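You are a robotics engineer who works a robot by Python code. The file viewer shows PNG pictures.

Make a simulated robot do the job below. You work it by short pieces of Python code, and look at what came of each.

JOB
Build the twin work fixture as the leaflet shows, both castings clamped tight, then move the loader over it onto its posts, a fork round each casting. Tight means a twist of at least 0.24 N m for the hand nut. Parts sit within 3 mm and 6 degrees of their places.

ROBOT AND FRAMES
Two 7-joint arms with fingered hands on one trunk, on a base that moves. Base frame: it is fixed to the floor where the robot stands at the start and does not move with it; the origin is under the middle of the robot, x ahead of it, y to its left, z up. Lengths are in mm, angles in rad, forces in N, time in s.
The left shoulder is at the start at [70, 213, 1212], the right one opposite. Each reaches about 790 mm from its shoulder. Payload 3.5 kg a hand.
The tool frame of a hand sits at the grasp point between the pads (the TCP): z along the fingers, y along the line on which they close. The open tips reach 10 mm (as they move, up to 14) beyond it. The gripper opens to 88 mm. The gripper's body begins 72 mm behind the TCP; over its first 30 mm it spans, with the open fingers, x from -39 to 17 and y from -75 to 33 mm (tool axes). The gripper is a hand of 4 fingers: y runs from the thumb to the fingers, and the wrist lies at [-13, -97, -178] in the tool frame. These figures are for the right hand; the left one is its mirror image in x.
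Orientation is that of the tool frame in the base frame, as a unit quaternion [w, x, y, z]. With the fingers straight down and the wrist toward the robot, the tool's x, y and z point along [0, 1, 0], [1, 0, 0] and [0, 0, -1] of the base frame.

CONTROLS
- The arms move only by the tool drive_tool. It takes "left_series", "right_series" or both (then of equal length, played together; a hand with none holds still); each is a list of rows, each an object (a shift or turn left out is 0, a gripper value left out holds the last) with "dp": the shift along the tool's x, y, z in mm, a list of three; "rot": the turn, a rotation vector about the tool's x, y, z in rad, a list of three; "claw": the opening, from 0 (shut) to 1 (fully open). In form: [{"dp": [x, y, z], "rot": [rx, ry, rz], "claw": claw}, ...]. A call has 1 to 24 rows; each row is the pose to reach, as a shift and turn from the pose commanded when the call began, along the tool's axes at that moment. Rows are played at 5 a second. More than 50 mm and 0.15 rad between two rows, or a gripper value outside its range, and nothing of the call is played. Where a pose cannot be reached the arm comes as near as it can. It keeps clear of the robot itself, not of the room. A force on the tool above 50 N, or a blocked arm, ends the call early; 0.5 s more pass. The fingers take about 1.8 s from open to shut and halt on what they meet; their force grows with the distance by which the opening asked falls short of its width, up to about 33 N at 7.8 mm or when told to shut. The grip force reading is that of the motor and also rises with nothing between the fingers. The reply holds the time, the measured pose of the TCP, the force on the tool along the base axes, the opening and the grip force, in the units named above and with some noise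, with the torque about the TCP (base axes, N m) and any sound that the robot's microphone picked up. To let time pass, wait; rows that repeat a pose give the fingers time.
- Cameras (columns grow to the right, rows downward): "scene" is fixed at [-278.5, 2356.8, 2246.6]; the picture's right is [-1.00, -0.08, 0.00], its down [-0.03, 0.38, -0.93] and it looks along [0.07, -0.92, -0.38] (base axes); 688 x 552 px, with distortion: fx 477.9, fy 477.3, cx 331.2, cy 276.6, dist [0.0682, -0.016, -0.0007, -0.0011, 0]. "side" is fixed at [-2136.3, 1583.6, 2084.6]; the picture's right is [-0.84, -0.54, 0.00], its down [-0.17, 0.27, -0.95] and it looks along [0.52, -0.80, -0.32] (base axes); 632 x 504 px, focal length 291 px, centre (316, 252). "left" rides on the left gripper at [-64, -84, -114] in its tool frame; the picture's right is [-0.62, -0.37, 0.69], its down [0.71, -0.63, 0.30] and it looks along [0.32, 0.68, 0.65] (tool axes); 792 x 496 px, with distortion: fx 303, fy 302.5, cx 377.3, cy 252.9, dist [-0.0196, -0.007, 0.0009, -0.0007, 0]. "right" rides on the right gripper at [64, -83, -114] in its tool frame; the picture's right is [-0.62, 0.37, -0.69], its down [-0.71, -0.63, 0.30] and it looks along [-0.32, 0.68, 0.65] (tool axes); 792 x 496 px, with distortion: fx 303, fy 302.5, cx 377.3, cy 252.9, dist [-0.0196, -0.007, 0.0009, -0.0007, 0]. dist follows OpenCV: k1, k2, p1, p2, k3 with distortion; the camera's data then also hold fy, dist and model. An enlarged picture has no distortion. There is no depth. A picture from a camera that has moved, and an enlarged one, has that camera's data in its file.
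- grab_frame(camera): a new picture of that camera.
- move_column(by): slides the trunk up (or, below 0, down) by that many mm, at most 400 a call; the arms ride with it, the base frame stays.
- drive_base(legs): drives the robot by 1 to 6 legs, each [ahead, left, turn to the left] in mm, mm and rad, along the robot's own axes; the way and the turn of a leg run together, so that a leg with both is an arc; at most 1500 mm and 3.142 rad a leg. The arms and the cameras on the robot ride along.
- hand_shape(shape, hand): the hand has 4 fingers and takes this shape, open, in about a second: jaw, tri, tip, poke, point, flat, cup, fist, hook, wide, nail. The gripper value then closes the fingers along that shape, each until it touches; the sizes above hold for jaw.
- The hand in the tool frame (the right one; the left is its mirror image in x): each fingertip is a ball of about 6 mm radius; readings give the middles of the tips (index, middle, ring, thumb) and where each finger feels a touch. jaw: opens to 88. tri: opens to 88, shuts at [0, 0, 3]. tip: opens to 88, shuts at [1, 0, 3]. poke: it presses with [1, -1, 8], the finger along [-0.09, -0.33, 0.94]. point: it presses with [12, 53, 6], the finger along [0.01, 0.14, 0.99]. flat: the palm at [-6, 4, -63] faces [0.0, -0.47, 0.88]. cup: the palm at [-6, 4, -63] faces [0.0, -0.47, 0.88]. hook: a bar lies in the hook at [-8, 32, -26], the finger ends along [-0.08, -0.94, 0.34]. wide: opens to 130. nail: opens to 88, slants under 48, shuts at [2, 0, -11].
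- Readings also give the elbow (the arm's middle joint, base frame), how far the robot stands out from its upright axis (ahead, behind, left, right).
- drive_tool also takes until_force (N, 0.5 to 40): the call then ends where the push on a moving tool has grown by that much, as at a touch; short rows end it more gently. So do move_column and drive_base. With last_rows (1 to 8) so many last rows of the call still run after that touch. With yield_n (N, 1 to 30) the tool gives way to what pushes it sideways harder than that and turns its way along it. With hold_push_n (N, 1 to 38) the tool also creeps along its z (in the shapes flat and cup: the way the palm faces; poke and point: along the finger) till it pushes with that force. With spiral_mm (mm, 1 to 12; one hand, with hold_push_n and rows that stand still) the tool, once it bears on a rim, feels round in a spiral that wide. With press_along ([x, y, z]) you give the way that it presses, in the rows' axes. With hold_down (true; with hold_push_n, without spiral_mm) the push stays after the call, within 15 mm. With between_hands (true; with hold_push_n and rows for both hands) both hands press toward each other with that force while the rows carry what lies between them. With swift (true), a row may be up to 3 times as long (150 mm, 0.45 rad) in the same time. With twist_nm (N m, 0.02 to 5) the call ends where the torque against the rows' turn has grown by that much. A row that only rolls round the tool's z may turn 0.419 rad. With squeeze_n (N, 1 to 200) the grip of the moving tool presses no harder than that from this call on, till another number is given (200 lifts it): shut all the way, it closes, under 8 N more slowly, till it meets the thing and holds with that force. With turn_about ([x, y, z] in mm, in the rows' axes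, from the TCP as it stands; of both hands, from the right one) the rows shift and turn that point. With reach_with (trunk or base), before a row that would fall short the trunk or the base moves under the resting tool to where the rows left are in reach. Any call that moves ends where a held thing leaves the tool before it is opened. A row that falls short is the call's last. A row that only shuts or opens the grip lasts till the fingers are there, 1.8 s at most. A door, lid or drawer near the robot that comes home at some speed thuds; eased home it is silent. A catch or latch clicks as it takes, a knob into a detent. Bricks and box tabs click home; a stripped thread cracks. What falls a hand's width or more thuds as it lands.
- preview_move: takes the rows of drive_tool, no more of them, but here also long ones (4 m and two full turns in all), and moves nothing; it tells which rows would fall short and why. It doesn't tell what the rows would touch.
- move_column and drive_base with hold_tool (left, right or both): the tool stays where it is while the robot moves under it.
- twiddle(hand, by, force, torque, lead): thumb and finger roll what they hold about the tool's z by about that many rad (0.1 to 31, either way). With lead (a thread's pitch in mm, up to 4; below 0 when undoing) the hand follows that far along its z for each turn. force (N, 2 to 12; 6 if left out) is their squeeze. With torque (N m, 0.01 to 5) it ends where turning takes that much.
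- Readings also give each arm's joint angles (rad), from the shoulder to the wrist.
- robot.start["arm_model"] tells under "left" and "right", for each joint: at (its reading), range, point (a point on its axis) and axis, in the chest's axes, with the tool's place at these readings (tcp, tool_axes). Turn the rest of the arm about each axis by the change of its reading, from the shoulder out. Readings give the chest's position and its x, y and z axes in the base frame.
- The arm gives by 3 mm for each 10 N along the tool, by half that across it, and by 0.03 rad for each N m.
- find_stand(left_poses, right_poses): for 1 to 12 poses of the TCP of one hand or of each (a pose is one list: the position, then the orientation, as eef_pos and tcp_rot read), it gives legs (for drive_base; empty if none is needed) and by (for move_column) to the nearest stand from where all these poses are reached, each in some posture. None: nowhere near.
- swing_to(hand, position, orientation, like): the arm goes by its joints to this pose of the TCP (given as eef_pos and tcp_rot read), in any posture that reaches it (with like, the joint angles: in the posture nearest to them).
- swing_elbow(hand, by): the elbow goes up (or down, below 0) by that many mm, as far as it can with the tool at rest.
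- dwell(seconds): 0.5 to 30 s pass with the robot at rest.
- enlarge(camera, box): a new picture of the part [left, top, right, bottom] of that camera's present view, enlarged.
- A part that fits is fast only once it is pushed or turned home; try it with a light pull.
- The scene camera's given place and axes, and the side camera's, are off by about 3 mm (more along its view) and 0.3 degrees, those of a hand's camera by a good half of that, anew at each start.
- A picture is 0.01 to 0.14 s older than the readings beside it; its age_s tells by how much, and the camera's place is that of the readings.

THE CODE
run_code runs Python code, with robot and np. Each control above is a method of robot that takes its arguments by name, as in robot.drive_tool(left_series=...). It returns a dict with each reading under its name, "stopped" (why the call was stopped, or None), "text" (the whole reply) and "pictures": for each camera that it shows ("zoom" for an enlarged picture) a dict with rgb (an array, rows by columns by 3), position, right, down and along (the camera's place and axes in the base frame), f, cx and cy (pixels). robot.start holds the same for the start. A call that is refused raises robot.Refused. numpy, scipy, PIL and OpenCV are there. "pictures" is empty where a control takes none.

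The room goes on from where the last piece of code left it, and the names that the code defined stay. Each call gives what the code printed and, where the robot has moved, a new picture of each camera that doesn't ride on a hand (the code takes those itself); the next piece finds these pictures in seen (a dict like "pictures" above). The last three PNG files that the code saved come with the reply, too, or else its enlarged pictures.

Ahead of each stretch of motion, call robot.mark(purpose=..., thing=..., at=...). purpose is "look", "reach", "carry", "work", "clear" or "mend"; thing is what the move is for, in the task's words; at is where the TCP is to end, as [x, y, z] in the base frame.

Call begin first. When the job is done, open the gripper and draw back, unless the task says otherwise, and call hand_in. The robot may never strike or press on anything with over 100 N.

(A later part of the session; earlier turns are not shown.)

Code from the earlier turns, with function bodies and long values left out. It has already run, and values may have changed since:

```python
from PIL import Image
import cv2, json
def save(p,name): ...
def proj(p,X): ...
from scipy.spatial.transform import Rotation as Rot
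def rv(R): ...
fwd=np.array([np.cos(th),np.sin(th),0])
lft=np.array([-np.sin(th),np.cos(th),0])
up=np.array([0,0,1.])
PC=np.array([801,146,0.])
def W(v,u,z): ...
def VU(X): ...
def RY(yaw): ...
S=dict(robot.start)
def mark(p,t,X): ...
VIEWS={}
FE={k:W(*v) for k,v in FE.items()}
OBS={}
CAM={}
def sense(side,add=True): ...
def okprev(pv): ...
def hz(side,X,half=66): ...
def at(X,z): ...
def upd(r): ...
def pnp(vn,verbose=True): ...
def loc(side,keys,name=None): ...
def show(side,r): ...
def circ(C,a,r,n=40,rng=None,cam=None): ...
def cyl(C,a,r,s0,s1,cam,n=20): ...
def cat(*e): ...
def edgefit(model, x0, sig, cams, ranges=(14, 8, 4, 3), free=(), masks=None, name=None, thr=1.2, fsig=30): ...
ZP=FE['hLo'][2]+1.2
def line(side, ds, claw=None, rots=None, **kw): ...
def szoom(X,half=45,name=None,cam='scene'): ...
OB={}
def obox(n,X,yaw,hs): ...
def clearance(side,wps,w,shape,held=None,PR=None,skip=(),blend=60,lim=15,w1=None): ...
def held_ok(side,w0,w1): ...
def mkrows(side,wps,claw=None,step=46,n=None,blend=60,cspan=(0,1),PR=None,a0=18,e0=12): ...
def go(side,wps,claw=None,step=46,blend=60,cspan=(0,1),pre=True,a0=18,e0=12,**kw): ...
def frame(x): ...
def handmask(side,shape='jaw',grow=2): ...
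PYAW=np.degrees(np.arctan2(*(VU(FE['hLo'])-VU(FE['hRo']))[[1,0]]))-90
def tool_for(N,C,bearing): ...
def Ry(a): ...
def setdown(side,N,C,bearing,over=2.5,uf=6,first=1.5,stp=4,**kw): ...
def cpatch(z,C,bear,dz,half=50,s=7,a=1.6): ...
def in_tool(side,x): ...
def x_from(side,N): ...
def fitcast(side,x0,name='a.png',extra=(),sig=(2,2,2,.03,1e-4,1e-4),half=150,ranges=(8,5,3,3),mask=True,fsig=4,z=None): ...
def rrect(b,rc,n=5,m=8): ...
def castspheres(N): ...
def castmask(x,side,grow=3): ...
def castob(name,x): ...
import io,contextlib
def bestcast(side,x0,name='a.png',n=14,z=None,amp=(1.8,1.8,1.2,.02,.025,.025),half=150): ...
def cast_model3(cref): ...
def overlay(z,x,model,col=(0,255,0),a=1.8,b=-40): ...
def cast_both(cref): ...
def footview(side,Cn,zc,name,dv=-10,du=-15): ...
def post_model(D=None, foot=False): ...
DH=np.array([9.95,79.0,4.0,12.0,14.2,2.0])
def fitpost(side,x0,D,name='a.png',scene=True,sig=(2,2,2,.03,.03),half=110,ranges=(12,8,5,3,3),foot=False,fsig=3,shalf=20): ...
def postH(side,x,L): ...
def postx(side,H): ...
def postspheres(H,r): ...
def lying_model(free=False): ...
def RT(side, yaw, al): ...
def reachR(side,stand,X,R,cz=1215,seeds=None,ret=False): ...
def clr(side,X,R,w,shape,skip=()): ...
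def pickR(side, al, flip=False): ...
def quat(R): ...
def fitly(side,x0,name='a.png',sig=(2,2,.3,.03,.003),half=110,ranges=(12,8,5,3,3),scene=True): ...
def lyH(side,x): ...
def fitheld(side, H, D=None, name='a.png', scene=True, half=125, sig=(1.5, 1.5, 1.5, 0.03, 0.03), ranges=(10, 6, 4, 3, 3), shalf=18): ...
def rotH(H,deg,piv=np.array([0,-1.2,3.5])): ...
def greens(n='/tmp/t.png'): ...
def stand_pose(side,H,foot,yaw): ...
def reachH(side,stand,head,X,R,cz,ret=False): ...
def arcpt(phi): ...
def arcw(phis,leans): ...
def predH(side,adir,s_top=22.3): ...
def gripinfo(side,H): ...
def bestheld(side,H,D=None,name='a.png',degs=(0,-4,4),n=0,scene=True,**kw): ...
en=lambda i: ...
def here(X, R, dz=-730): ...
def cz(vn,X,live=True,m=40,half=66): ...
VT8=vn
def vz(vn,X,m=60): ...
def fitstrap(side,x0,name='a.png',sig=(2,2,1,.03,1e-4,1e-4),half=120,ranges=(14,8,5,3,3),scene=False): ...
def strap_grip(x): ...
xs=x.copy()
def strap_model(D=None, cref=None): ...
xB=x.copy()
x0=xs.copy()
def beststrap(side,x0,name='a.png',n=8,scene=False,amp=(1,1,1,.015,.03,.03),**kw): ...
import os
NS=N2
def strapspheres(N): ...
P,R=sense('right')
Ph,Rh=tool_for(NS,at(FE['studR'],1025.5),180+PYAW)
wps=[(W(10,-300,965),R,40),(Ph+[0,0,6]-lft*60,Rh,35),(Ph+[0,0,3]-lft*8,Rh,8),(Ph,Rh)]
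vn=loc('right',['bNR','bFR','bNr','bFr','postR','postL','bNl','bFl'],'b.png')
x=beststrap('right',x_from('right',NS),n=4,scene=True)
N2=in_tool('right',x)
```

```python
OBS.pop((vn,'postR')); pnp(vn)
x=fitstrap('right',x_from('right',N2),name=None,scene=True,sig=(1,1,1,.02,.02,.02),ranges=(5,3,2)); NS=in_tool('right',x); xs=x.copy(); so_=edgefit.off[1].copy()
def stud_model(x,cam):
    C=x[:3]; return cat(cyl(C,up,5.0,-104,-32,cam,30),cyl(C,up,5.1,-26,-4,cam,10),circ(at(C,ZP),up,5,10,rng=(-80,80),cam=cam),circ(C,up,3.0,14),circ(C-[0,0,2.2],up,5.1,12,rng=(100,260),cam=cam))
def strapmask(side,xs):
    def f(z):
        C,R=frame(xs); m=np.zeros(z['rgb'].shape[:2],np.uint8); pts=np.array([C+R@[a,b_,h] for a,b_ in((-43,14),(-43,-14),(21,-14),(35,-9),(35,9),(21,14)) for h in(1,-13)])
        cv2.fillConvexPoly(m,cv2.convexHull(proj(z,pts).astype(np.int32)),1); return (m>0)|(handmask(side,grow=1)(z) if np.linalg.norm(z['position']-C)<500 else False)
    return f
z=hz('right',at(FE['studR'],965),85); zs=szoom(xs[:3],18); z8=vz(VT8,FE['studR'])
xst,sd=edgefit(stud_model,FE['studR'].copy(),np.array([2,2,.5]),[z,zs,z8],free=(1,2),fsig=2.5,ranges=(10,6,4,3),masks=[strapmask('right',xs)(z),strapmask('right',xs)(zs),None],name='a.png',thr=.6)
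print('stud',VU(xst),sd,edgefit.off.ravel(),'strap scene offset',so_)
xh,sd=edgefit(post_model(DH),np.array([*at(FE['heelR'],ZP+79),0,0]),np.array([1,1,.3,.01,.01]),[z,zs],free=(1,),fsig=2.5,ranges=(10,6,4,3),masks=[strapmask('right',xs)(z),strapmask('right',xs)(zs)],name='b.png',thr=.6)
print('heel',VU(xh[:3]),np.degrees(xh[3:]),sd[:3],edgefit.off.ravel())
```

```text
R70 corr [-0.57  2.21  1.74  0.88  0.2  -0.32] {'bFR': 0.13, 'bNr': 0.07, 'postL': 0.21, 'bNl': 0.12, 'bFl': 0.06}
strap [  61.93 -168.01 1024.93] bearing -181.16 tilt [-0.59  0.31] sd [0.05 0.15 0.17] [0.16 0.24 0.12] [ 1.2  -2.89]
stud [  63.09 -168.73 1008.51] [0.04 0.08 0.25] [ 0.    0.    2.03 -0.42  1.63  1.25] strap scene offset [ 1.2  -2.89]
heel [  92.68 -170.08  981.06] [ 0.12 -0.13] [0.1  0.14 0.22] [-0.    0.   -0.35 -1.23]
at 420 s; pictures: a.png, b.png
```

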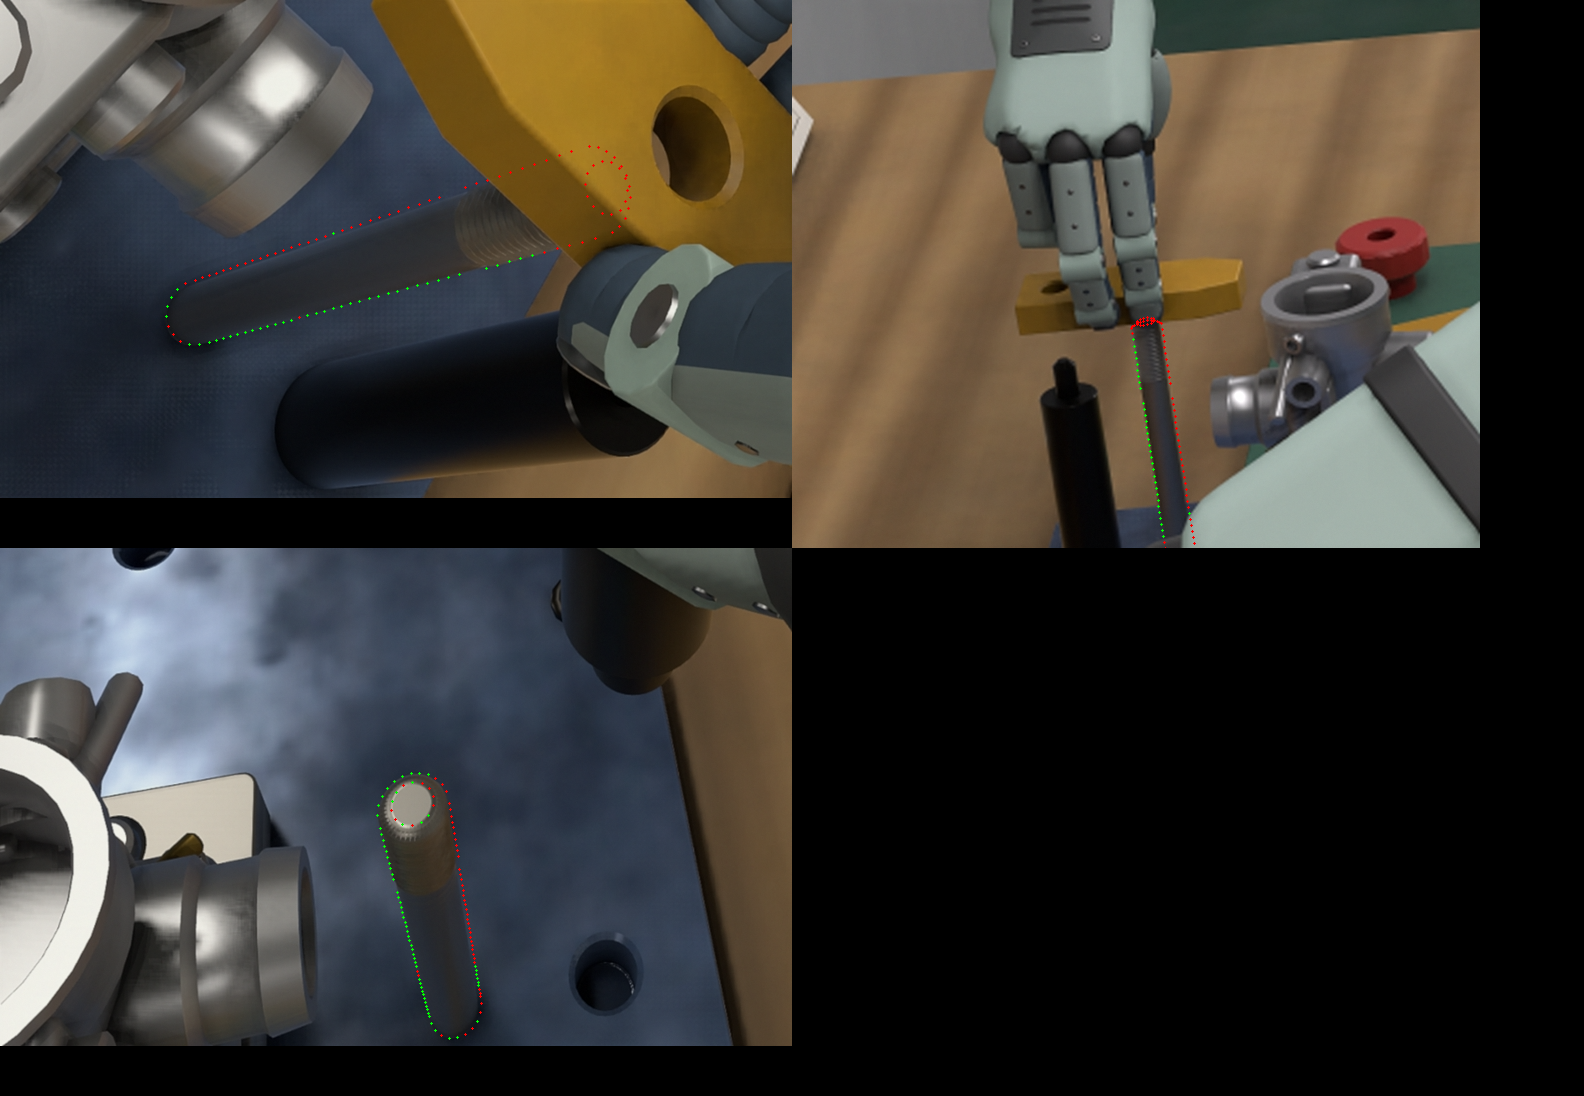

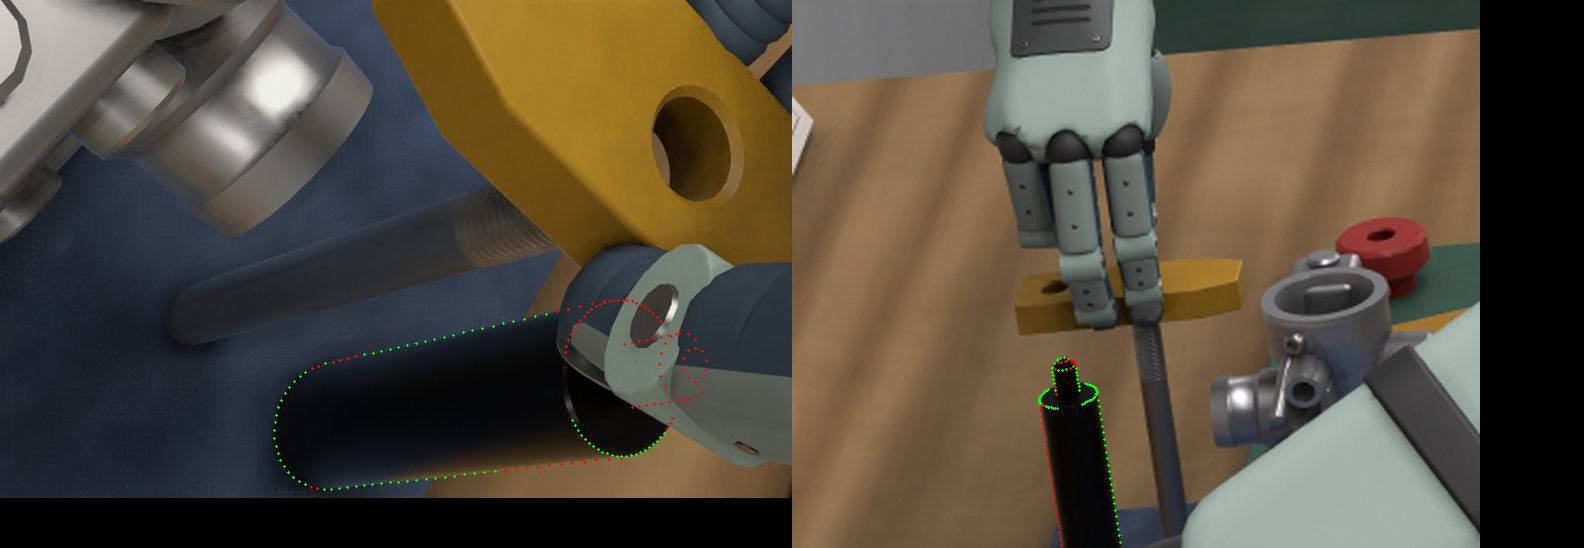

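```python
SR=W(62.85,-169.1,1008.8)
r=setdown('right',NS,at(SR,993.3),178.9,over=2.0,uf=3,first=1.0,stp=4); print(S['right_fingertips'])
vn=loc('right',['bFR','bNr','postL','bNl','bFl'],None)
x=fitstrap('right',x_from('right',NS),scene=True,sig=(1,1,1.5,.02,.03,.03),ranges=(8,5,3,2)); N2=in_tool('right',x); print(N2[0]-NS[0],np.degrees(rv(N2[1]@NS[1].T)))
```

```text
shift [ 0.93 -1.08  0.  ] rot [ 0.59 -0.31  0.06] down 31.578530886797694
right vuz [  68.22 -165.69  992.45] yaw 89.3 tilt [0.78 1.94] F [-1.16  0.99 -1.2 ] M [0.01, 0.02, 0.0] w 19.1 gf 12.3 stop: stopped in row 10 (right hand): the force on the tool changed by as much as was asked; the commanded pose now lies on the row's line, as far along as the tool got t 422.7
    right_touch : [[7.2, 9.7, 2.6], [-6.8, 10.1, 2.7], None, [-0.4, -16.1, 3.7]]
    stopped in row 10 (right hand) : the force on the tool changed by as much as was asked; the commanded pose now lies on the row's line, as far along as the tool got
[[7.0, 12.3, 3.2], [-7.4, 13.1, 3.6], [-22.0, -4.0, -55.0], [-0.6, -19.9, 2.4]]
R71 corr [-1.02  1.56  1.09 -0.73  1.16 -0.27] {'bFR': 0.17, 'bNr': 0.12, 'postL': 0.15, 'bNl': 0.12, 'bFl': 0.16}
strap [  64.07 -169.03  992.84] bearing -181.65 tilt [0.69 0.16] sd [0.05 0.15 0.19] [0.16 0.23 0.12] [ 0.96 -2.69]
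[ 0.2  -0.1  -0.13] [-0.8  -0.05  1.04]
at 423 s; pictures: scene, side, a.png
```

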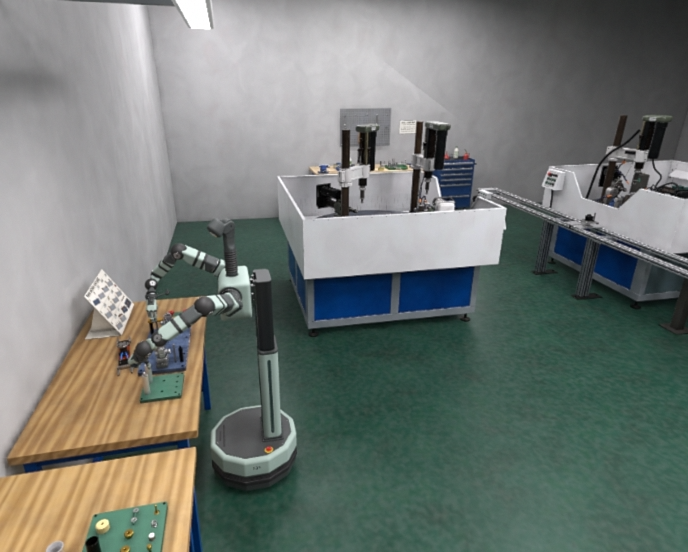

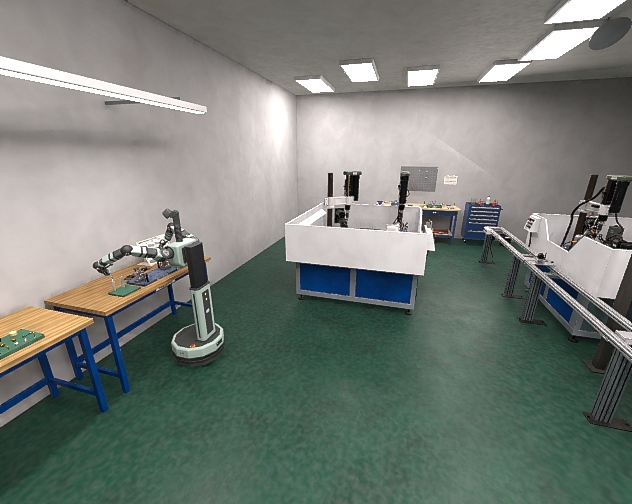

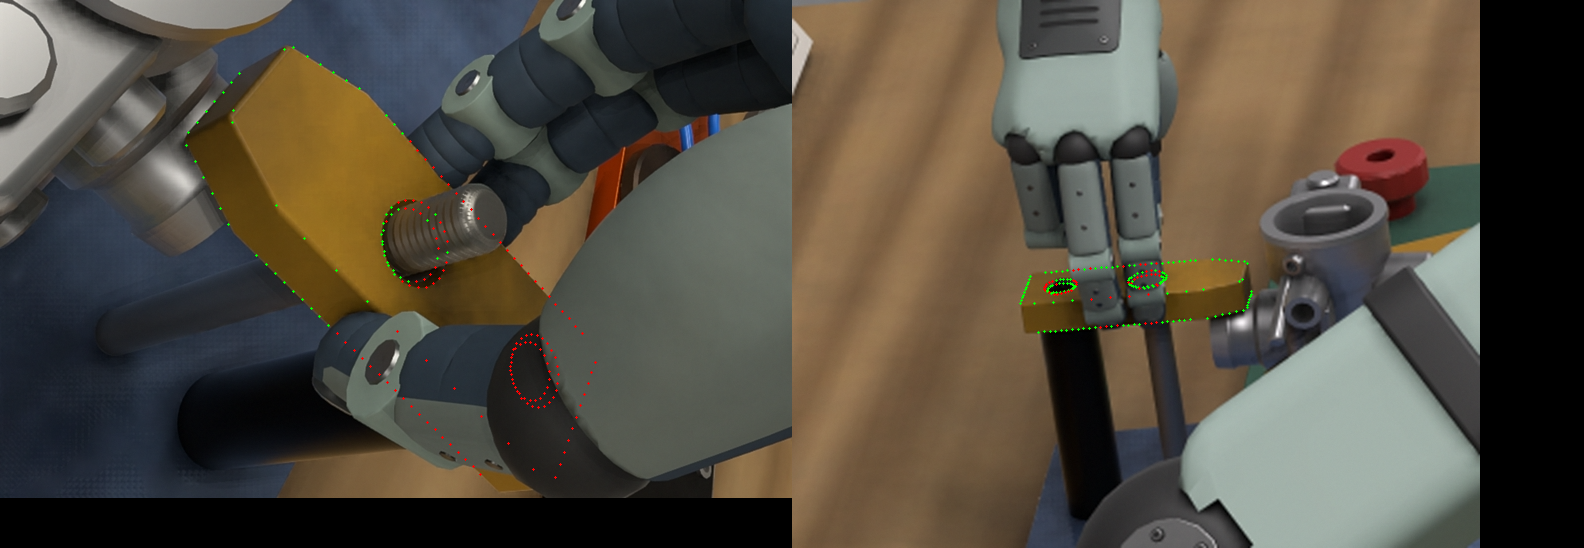

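```python
obox('strapR',at(SR,987)+fwd*4,0,[38,13,6])
P,R=sense('right'); G=strap_grip(xB[:6]); TX=Rot.from_rotvec([-.043,0,0]).as_matrix(); Rw=RY(np.degrees(xB[3])-270)@TX; Pw=at(G,925)
wps=[(P+[0,0,42],R,16),(W(45,-275,1030),RY(35),50),(at(G,985)+fwd*8+lft*8,RY(-50),40),(Pw,Rw)]
clearance('right',wps,36,'tri',lim=25)
rows=[{'claw':37/88}]+mkrows('right',wps,a0=10)
pv=robot.preview_move(right_series=rows); print(len(rows),pv['text'][:200])
if okprev(pv):
    mark('reach','strap',at(G,899))
    r=upd(robot.drive_tool(right_series=rows)); show('right',r); save(CAM['right'],'c.png')
    xs=fitstrap('right',xB[:6],ranges=(20,12,6,4,2))
    save(szoom(at(SR,985),16),'b.png')
```

```text
clearance {'studR': (10.0, '0%', [3, -26, -15]), 'castR_spg': (19.7, '0%', [7, 24, 2]), 'heelRp': (16.3, '0%', [-8, 24, 2]), 'heelRpin': (18.8, '0%', [-22, 6, -30]), 'strapR': (1.7, '0%', [0, -24, 2]), 'strapB': (19.3, '100%', [0, -24, 2])}
Traceback (most recent call last):
  File "code195", line 7, in <module>
    pv=robot.preview_move(right_series=rows); print(len(rows),pv['text'][:200])
Refused: the rows must be a list of 1 to 24 entries
at 423 s; pictures: none, as the robot has not moved
```

```python
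rr=mkrows('right',wps,a0=12,step=48.5); print(len(rr))
pv=robot.preview_move(right_series=rr); print(pv['text'][:200])
if okprev(pv):
    mark('clear','strap',P+[0,0,42])
    r=upd(robot.drive_tool(right_series=[{'claw':37/88}]))
    mark('reach','strap',at(G,899))
    r=go('right',wps,a0=12,step=48.5); save(CAM['right'],'c.png')
    xs=fitstrap('right',xB[:6],ranges=(20,12,6,4,2))
    save(szoom(at(SR,985),16),'b.png')
```

```text
23
every row is in reach
right fingertips at the last pose, as now bent (base frame): [[906.0, -216.0, 922.0], [895.0, -224.0, 922.0], [872.0, -217.0, 980.0], [882.0, -193.0, 922.0]]
right vuz [ -14.65 -366.24  923.07] yaw -70.9 tilt [ 0.89 -2.51] F [-1.26 -0.03 -0.3 ] M [0.01, -0.01, 0.01] w 36.9 gf 0.1 stop: None t 429.2
strap [ -19.39 -367.36  899.72] bearing 199.57 tilt [ 0. -0.] sd [0.04 0.12 0.17] [0.09 0.01 0.01] []
at 429 s; pictures: scene, side, c.png, a.png, b.png
```

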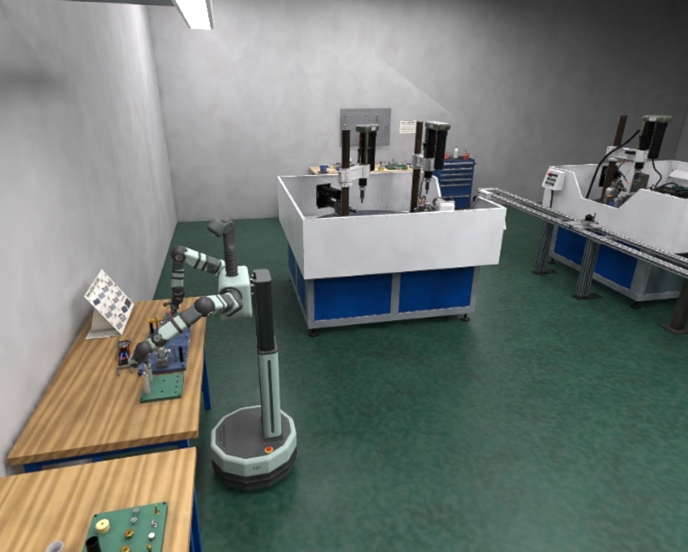

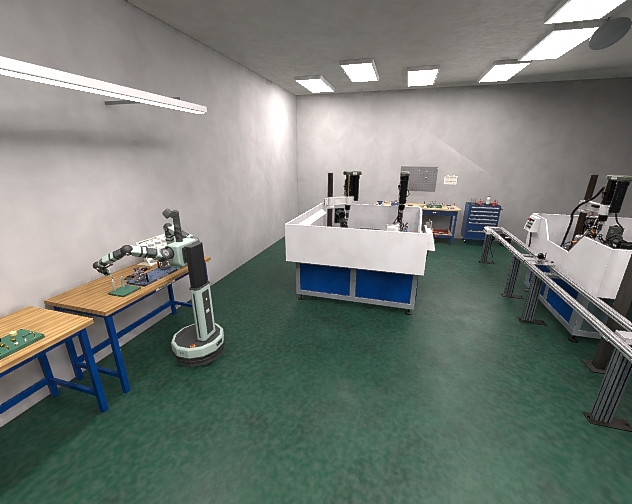

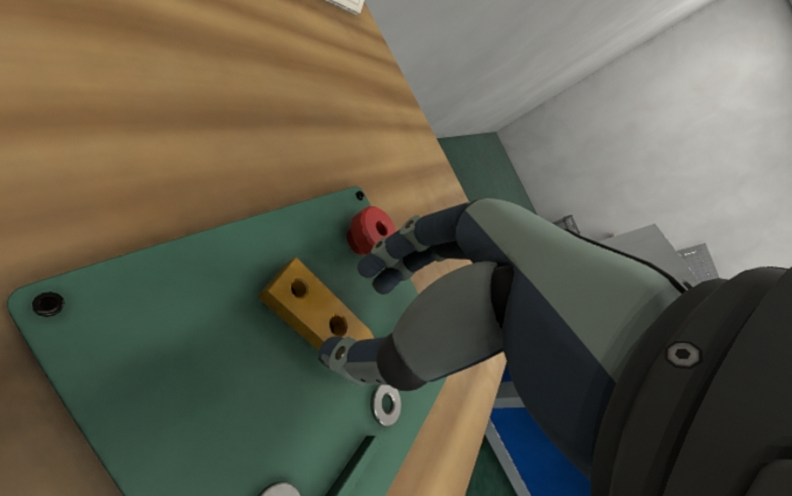

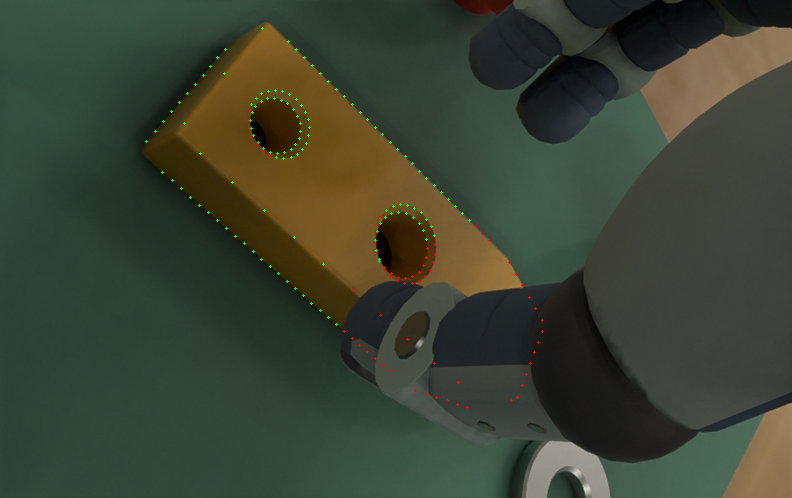

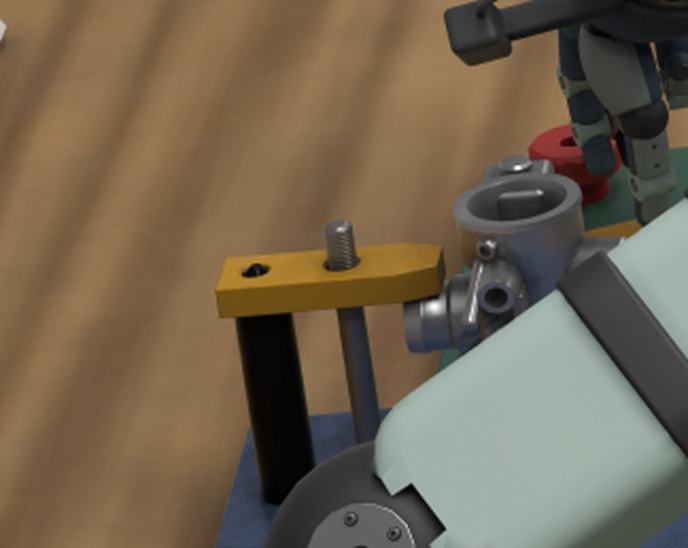

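```python
G=strap_grip(xs); Rp=RY(np.degrees(xs[3])-270)@TX; Xp=G-Rp@[0,-1.8,-1.2]
P,R=sense('right'); d=Xp-P; w=rv(Rp@R.T); dh=at(d,0); print(VU(d+PC))
fr=(.2,.42,.64,.82,.94,1)
r=line('right',[dh*min(1,f*2.5)+[0,0,d[2]*f] for f in fr],rots=[w]*len(fr),until_force=3)
x=fitstrap('right',xs,name=None); P,R=sense('right'); g_=R.T@(strap_grip(x)-P); print('grip point in tool',g_)
if abs(g_[0])<2 and -3.5<g_[1]<0 and -2.5<g_[2]<0:
    r=upd(robot.drive_tool(right_series=[{'claw':0.0},{'claw':0.0}],squeeze_n=12)); show('right',r); print(S['right_fingertips'])
    x=fitstrap('right',x,name=None,sig=(2,2,1.5,.03,.01,.01)); NS=in_tool('right',x)
    if held_ok('right',15,28):
        mark('carry','strap',at(FE['studL'],992))
        r=line('right',[[0,0,z_] for z_ in(1,2,3.2,5,8,12,15)]); print(S['right_fingertips'])
        x=beststrap('right',x_from('right',NS),n=5); N2=in_tool('right',x); print(N2[0],N2[0]-NS[0],np.degrees(rv(N2[1]@NS[1].T)))
```

```text
[  0.12  -1.35 -24.47]
right vuz [ -16.88 -367.32  897.98] yaw -70.5 tilt [ 1.07 -2.12] F [ 0.19 -0.06 -0.1 ] M [-0.04, 0.03, -0.03] w 36.9 gf 0.1 stop: None t 430.8
strap [ -20.89 -367.2   898.54] bearing 199.29 tilt [ 0. -0.] sd [0.04 0.12 0.14] [0.09 0.01 0.01] []
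grip point in tool [ 0.77 -1.42 -0.61]
right vuz [ -16.31 -368.94  899.05] yaw -70.4 tilt [ 1.03 -2.14] F [-0.01  0.63 -0.6 ] M [-0.01, 0.0, 0.04] w 21.4 gf 12.2 stop: None t 432.5
    right_mean force : [-0.05, 0.25, 0.34]
    right_touch : [[7.3, 10.9, 3.2], [-7.0, 10.6, 2.4], None, [0.0, -14.8, 2.3]]
[[6.9, 15.1, 3.3], [-6.8, 15.3, 3.3], [-21.1, -6.6, -51.8], [0.1, -19.1, 1.9]]
strap [ -20.91 -367.57  900.24] bearing 199.76 tilt [0.04 0.19] sd [0.07 0.19 0.29] [0.22 0.44 0.44] []
right vuz [ -15.31 -367.81  914.58] yaw -70.4 tilt [ 0.96 -2.25] F [ 0.47  0.17 -1.2 ] M [0.01, -0.03, -0.01] w 21.5 gf 12.6 stop: None t 434.2
    right_touch : [[7.2, 11.3, 3.1], [-6.7, 11.4, 3.5], None, [0.1, -15.2, 2.2]]
[[6.9, 15.1, 3.3], [-6.8, 15.3, 3.3], [-22.1, -3.9, -56.0], [0.1, -19.1, 1.9]]
[491, 484, 479, 476, 464]
strap [ -19.13 -368.26  915.75] bearing -159.57 tilt [-0.24 -0.48] sd [0.05 0.13 0.18] [0.17 0.27 0.25] []
 strap [ -19.14 -368.27  915.7 ] bearing -159.59 tilt [-0.08 -0.42] sd [0.05 0.13 0.18] [0.17 0.27 0.25] []
[-3.74 -0.81 -1.22] [0.13 1.97 0.1 ] [-0.55  0.5  -0.6 ]
at 434 s; pictures: scene, side, a.png
```

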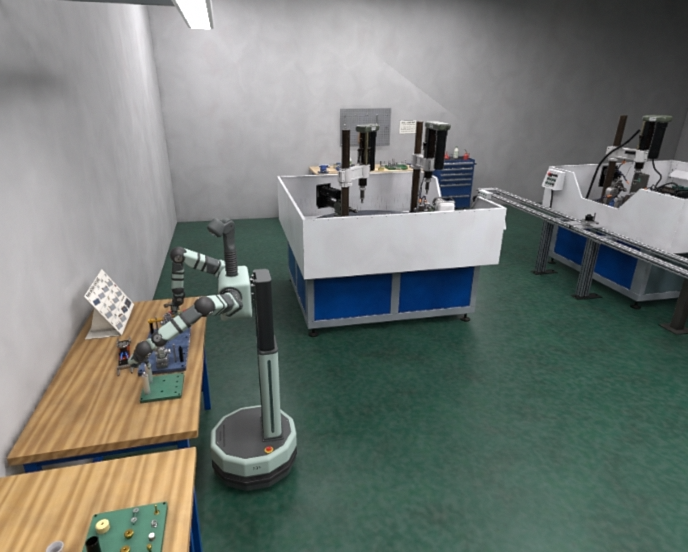

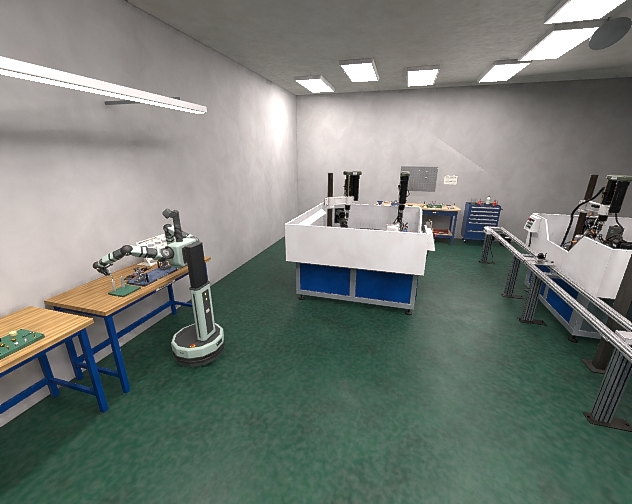

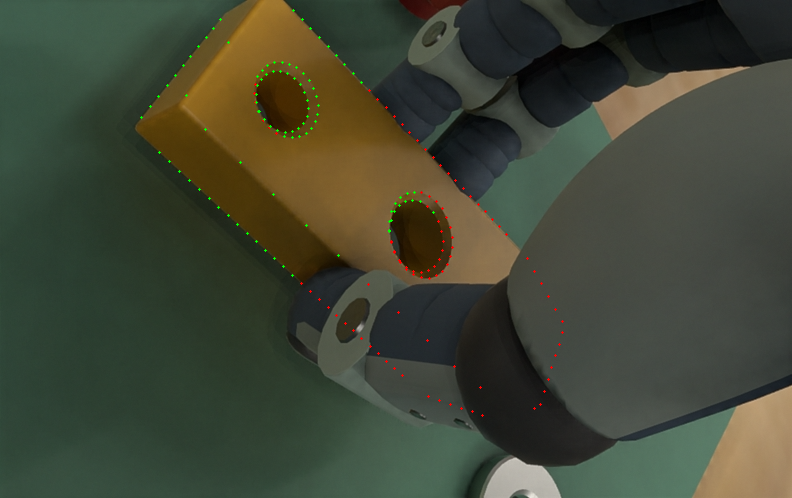

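```python
NS=N2; OB.pop('strapB',None)
P,R=sense('right'); Ph,Rh=tool_for(NS,at(FE['studL'],1025.5),PYAW)
Pm=W(25,-190,1045); Rm=RY(28)@TX
w1=[(W(10,-325,1005),RY(-30)@TX,60),(Pm,Rm)]
w2=[(W(-15,-30,1042),RY(72)@TX,70),(Ph+[0,0,6]-lft*50,Rh,35),(Ph+[0,0,3]-lft*8,Rh,8),(Ph,Rh)]
clearance('right',w1,22,'tri',held=strapspheres(NS),lim=25); clearance('right',w2,22,'tri',held=strapspheres(NS),lim=25,PR=(Pm,Rm))
print(len(mkrows('right',w1,step=27,a0=4,e0=10)),len(mkrows('right',w2,step=24,a0=6,e0=3,PR=(Pm,Rm))))
pv=robot.preview_move(right_series=mkrows('right',w1+w2,n=24)); print(pv['text'][:300])
if okprev(pv):
    r=go('right',w1,step=27,a0=4,e0=10)
    if held_ok('right',15,28):
        r=go('right',w2,step=24,a0=6,e0=3); print(S['right_fingertips'])
        vn=loc('right',['bNL','bFL','bNl','bFl','postL'],'b.png'); save(VIEWS[vn]['full'],'c.png')
        x=beststrap('right',x_from('right',NS),n=4,scene=True); N2=in_tool('right',x); print(N2[0],N2[0]-NS[0],np.degrees(rv(N2[1]@NS[1].T)))
```

```text
clearance {'bench': (24.6, '0%', 'held'), 'trayR': (15.1, '0%', 'held'), 'castR_blk': (5.5, '76%', 'held'), 'castR': (11.6, '84%', 'held')}
clearance {'castR': (20.4, '19%', 'held'), 'castR_blk': (21.2, '3%', 'held'), 'studL': (3.2, '100%', 'held'), 'castL': (6.6, '100%', 'held'), 'heelLpin': (17.8, '100%', 'held'), 'castL_blk': (17.2, '100%', 'held')}
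24 23
every row is in reach
right fingertips at the last pose, as now bent (base frame): [[682.0, 300.0, 1023.0], [695.0, 304.0, 1023.0], [716.0, 288.0, 1081.0], [698.0, 269.0, 1023.0]]
right vuz [  24.66 -190.83 1044.4 ] yaw 27.7 tilt [1.97 1.46] F [-0.28 -0.23 -1.8 ] M [0.01, 0.0, 0.0] w 19.9 gf 11.9 stop: None t 439.4
    right_touch : [[6.7, 10.8, 3.5], [-7.2, 10.4, 2.8], None, [-0.5, -15.4, 3.4]]
right vuz [ -63.74  167.19 1022.97] yaw 89.0 tilt [0.36 1.81] F [ 0.45 -0.56 -0.9 ] M [0.0, -0.02, -0.02] w 19.9 gf 12.5 stop: None t 445.0
    right_touch : [[7.6, 11.4, 2.9], [-7.1, 11.4, 2.6], None, [0.1, -15.0, 2.9]]
[[6.9, 15.1, 3.3], [-6.8, 15.3, 3.3], [-22.1, -3.9, -56.0], [-0.9, -17.1, 2.8]]
R72 corr [-0.86  0.69  0.17  0.96  1.21  0.09] {'bNL': 0.19, 'bNl': 0.1}
[1104, 1099, 1090, 1082]
strap [ -58.34  165.93 1023.89] bearing -1.12 tilt [ 0.63 -0.4 ] sd [0.04 0.13 0.18] [0.12 0.2  0.11] [ 0.81 -2.08]
 strap [ -58.34  165.92 1023.89] bearing -1.10 tilt [ 0.65 -0.35] sd [0.04 0.13 0.18] [0.12 0.2  0.11] [ 0.93 -1.99]
[-3.79 -0.73 -0.65] [-0.05  0.08  0.57] [-0.65 -0.31  0.81]
at 445 s; pictures: scene, side, b.png, c.png, a.png
```

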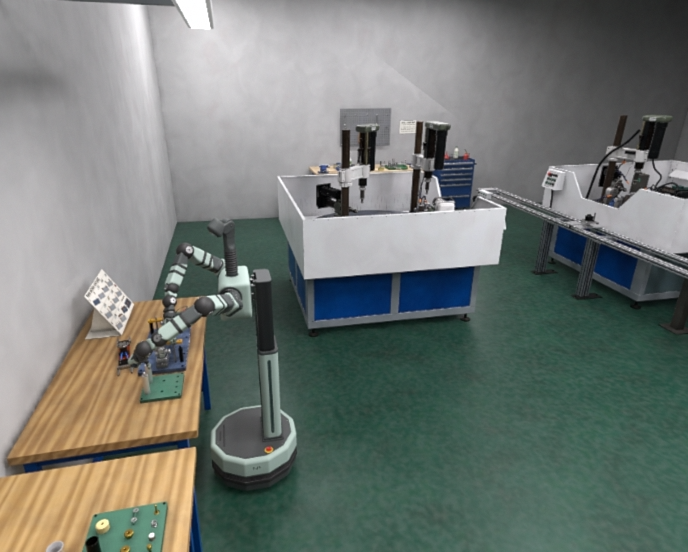

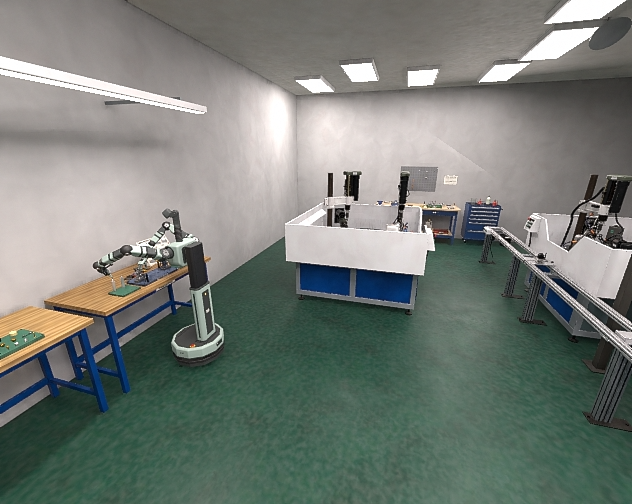

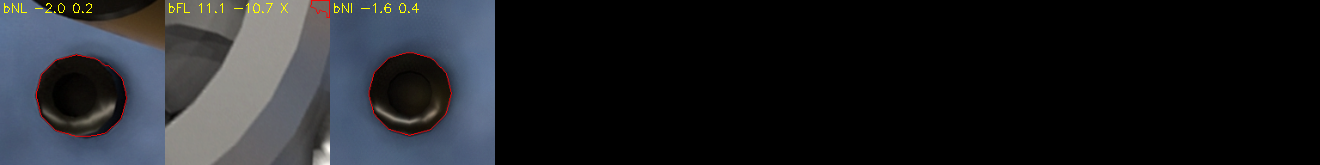

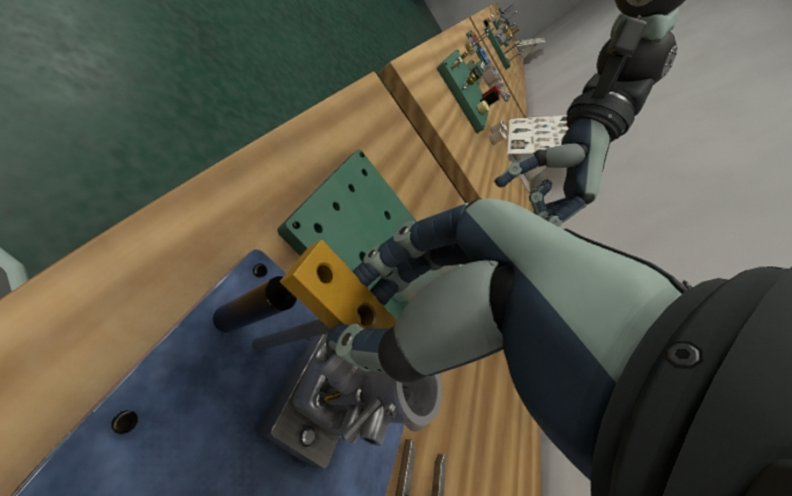

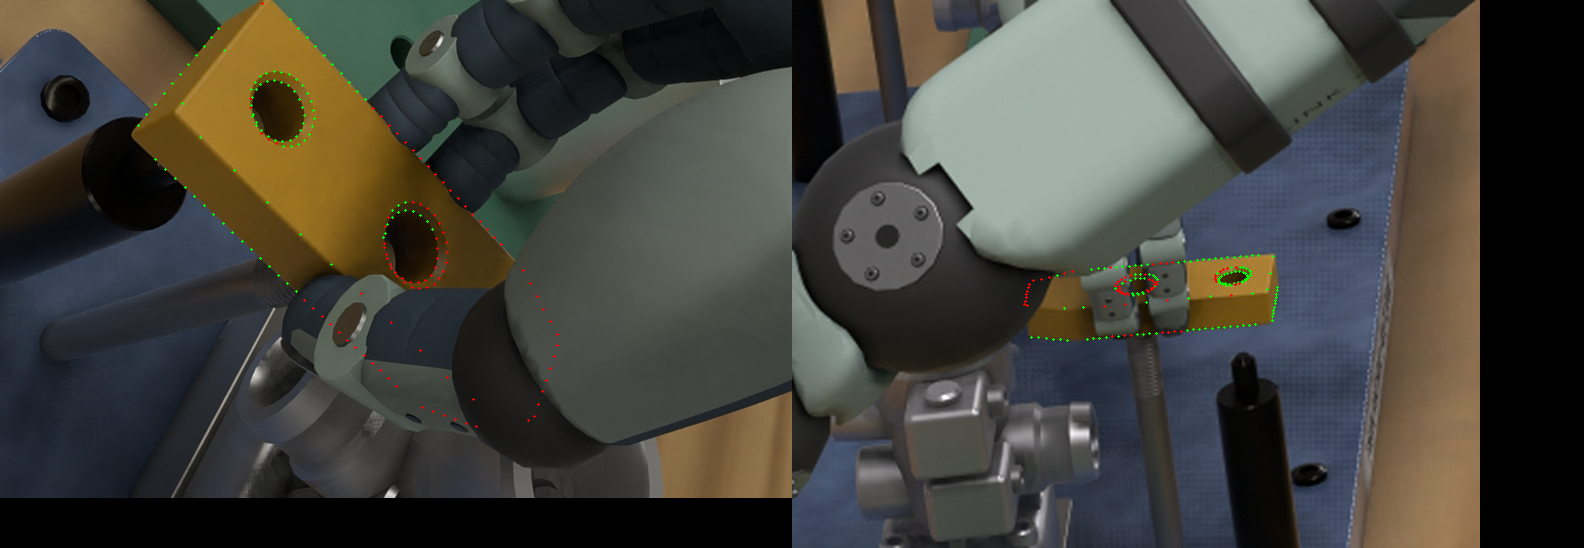

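```python
NS=N2; xs=x.copy()
def stud_model(x,cam):
    C=x[:3]; return cat(cyl(C,up,4.6,-104,-32,cam,30),cyl(C,up,4.8,-26,-4,cam,10),circ(at(C,ZP),up,4.6,10,rng=(-80,80),cam=cam),circ(C,up,2.9,14),circ(C-[0,0,2.2],up,4.8,12,rng=(100,260),cam=cam))
z=hz('right',at(FE['studL'],960)-fwd*12,85); zs=szoom(xs[:3]-[0,0,25],18); ms=[strapmask('right',xs)(z),strapmask('right',xs)(zs)]
xst,sd=edgefit(stud_model,FE['studL'].copy(),np.array([2,2,.5]),[z,zs],free=(1,),fsig=2.5,ranges=(10,6,4,3),masks=ms,name='a.png',thr=.6)
print('stud',VU(xst),sd,edgefit.off.ravel())
xh,sd=edgefit(post_model(DH),np.array([*at(FE['heelL'],ZP+79),0,0]),np.array([1,1,.3,.01,.01]),[z,zs],free=(1,),fsig=2.5,ranges=(10,6,4,3),masks=ms,name='b.png',thr=.6)
print('heel',VU(xh[:3]),np.degrees(xh[3:]),sd[:3],edgefit.off.ravel())
```

```text
stud [ -57.94  167.68 1009.19] [0.04 0.07 0.5 ] [ 0.   -0.    0.36 -0.27]
heel [-88.16 167.84 981.23] [ 0.03 -0.06] [0.03 0.12 0.22] [ 0.    0.    0.74 -1.15]
at 445 s; pictures: a.png, b.png
```

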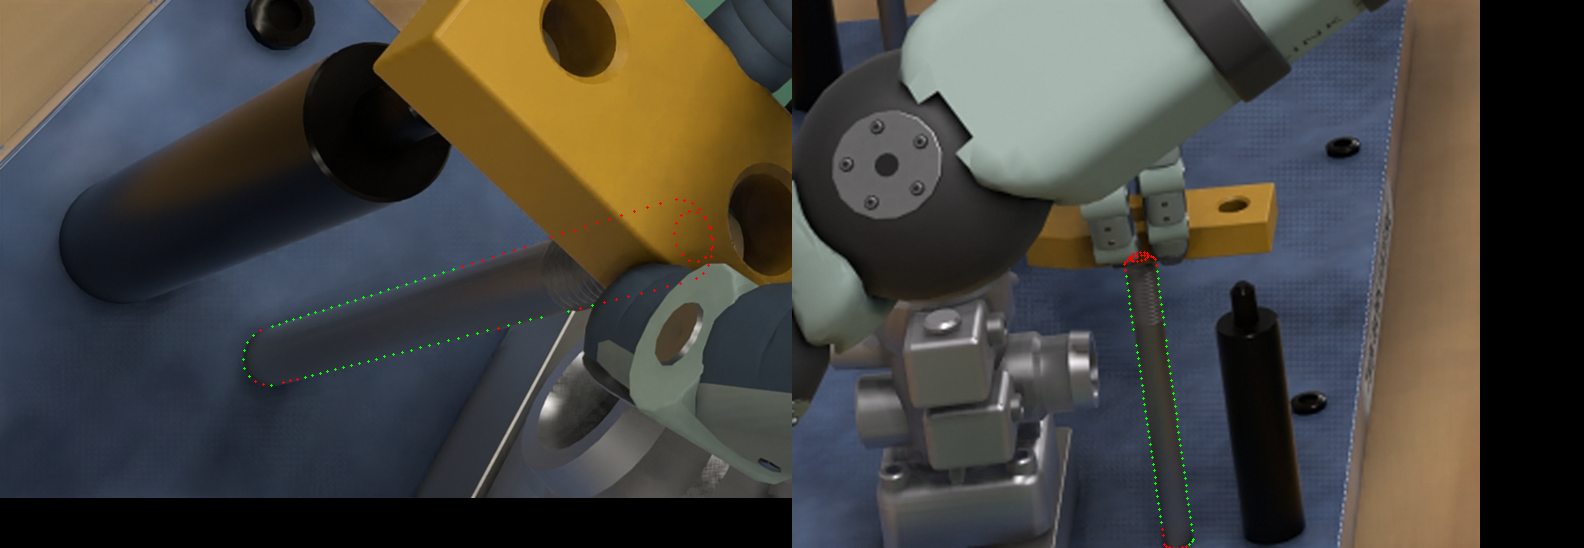

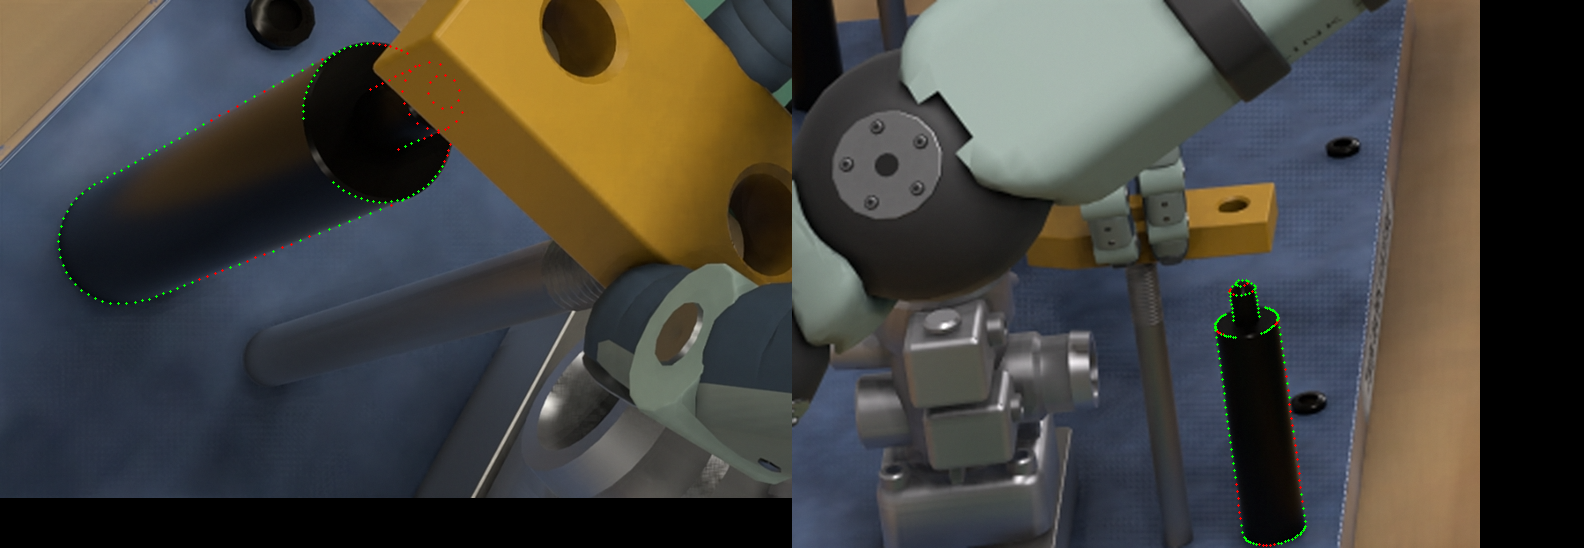

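```python
SL=W(-57.95,167.7,1009.0)
r=setdown('right',NS,at(SL,993.3)+lft*.2,-0.35,over=2.0,uf=3,first=0.5,stp=4); print(S['right_fingertips'])
vn=loc('right',['bNL','bNl'],None)
x=fitstrap('right',x_from('right',NS),scene=True,sig=(1,1,1.5,.02,.03,.03),ranges=(8,5,3,2)); N2=in_tool('right',x); print(N2[0]-NS[0],np.degrees(rv(N2[1]@NS[1].T)))
```

```text
shift [0.38 1.92 0.  ] rot [-0.64  0.4   0.77] down 30.55638784926373
right vuz [-60.82 169.62 991.28] yaw 89.4 tilt [-0.26  1.42] F [-0.26  0.5   1.5 ] M [0.01, 0.03, -0.01] w 20.0 gf 12.3 stop: None t 447.5
    right_touch : [[7.1, 11.3, 2.8], [-6.9, 11.9, 3.1], None, [-0.6, -14.1, 2.5]]
[[6.9, 15.1, 3.3], [-7.0, 15.8, 2.7], [-22.1, -3.9, -56.0], [-0.9, -18.2, 1.7]]
R73 corr [-0.13  0.14  0.51 -0.02 -0.55 -1.05] {'bNL': 0.12, 'bNl': 0.12}
strap [-57.24 168.68 992.89] bearing 0.93 tilt [0.13 0.05] sd [0.04 0.13 0.18] [0.13 0.2  0.12] [ 1.62 -2.76]
[-0.52  0.27 -0.16] [-0.03 -0.05 -1.62]
at 448 s; pictures: scene, side, a.png
```

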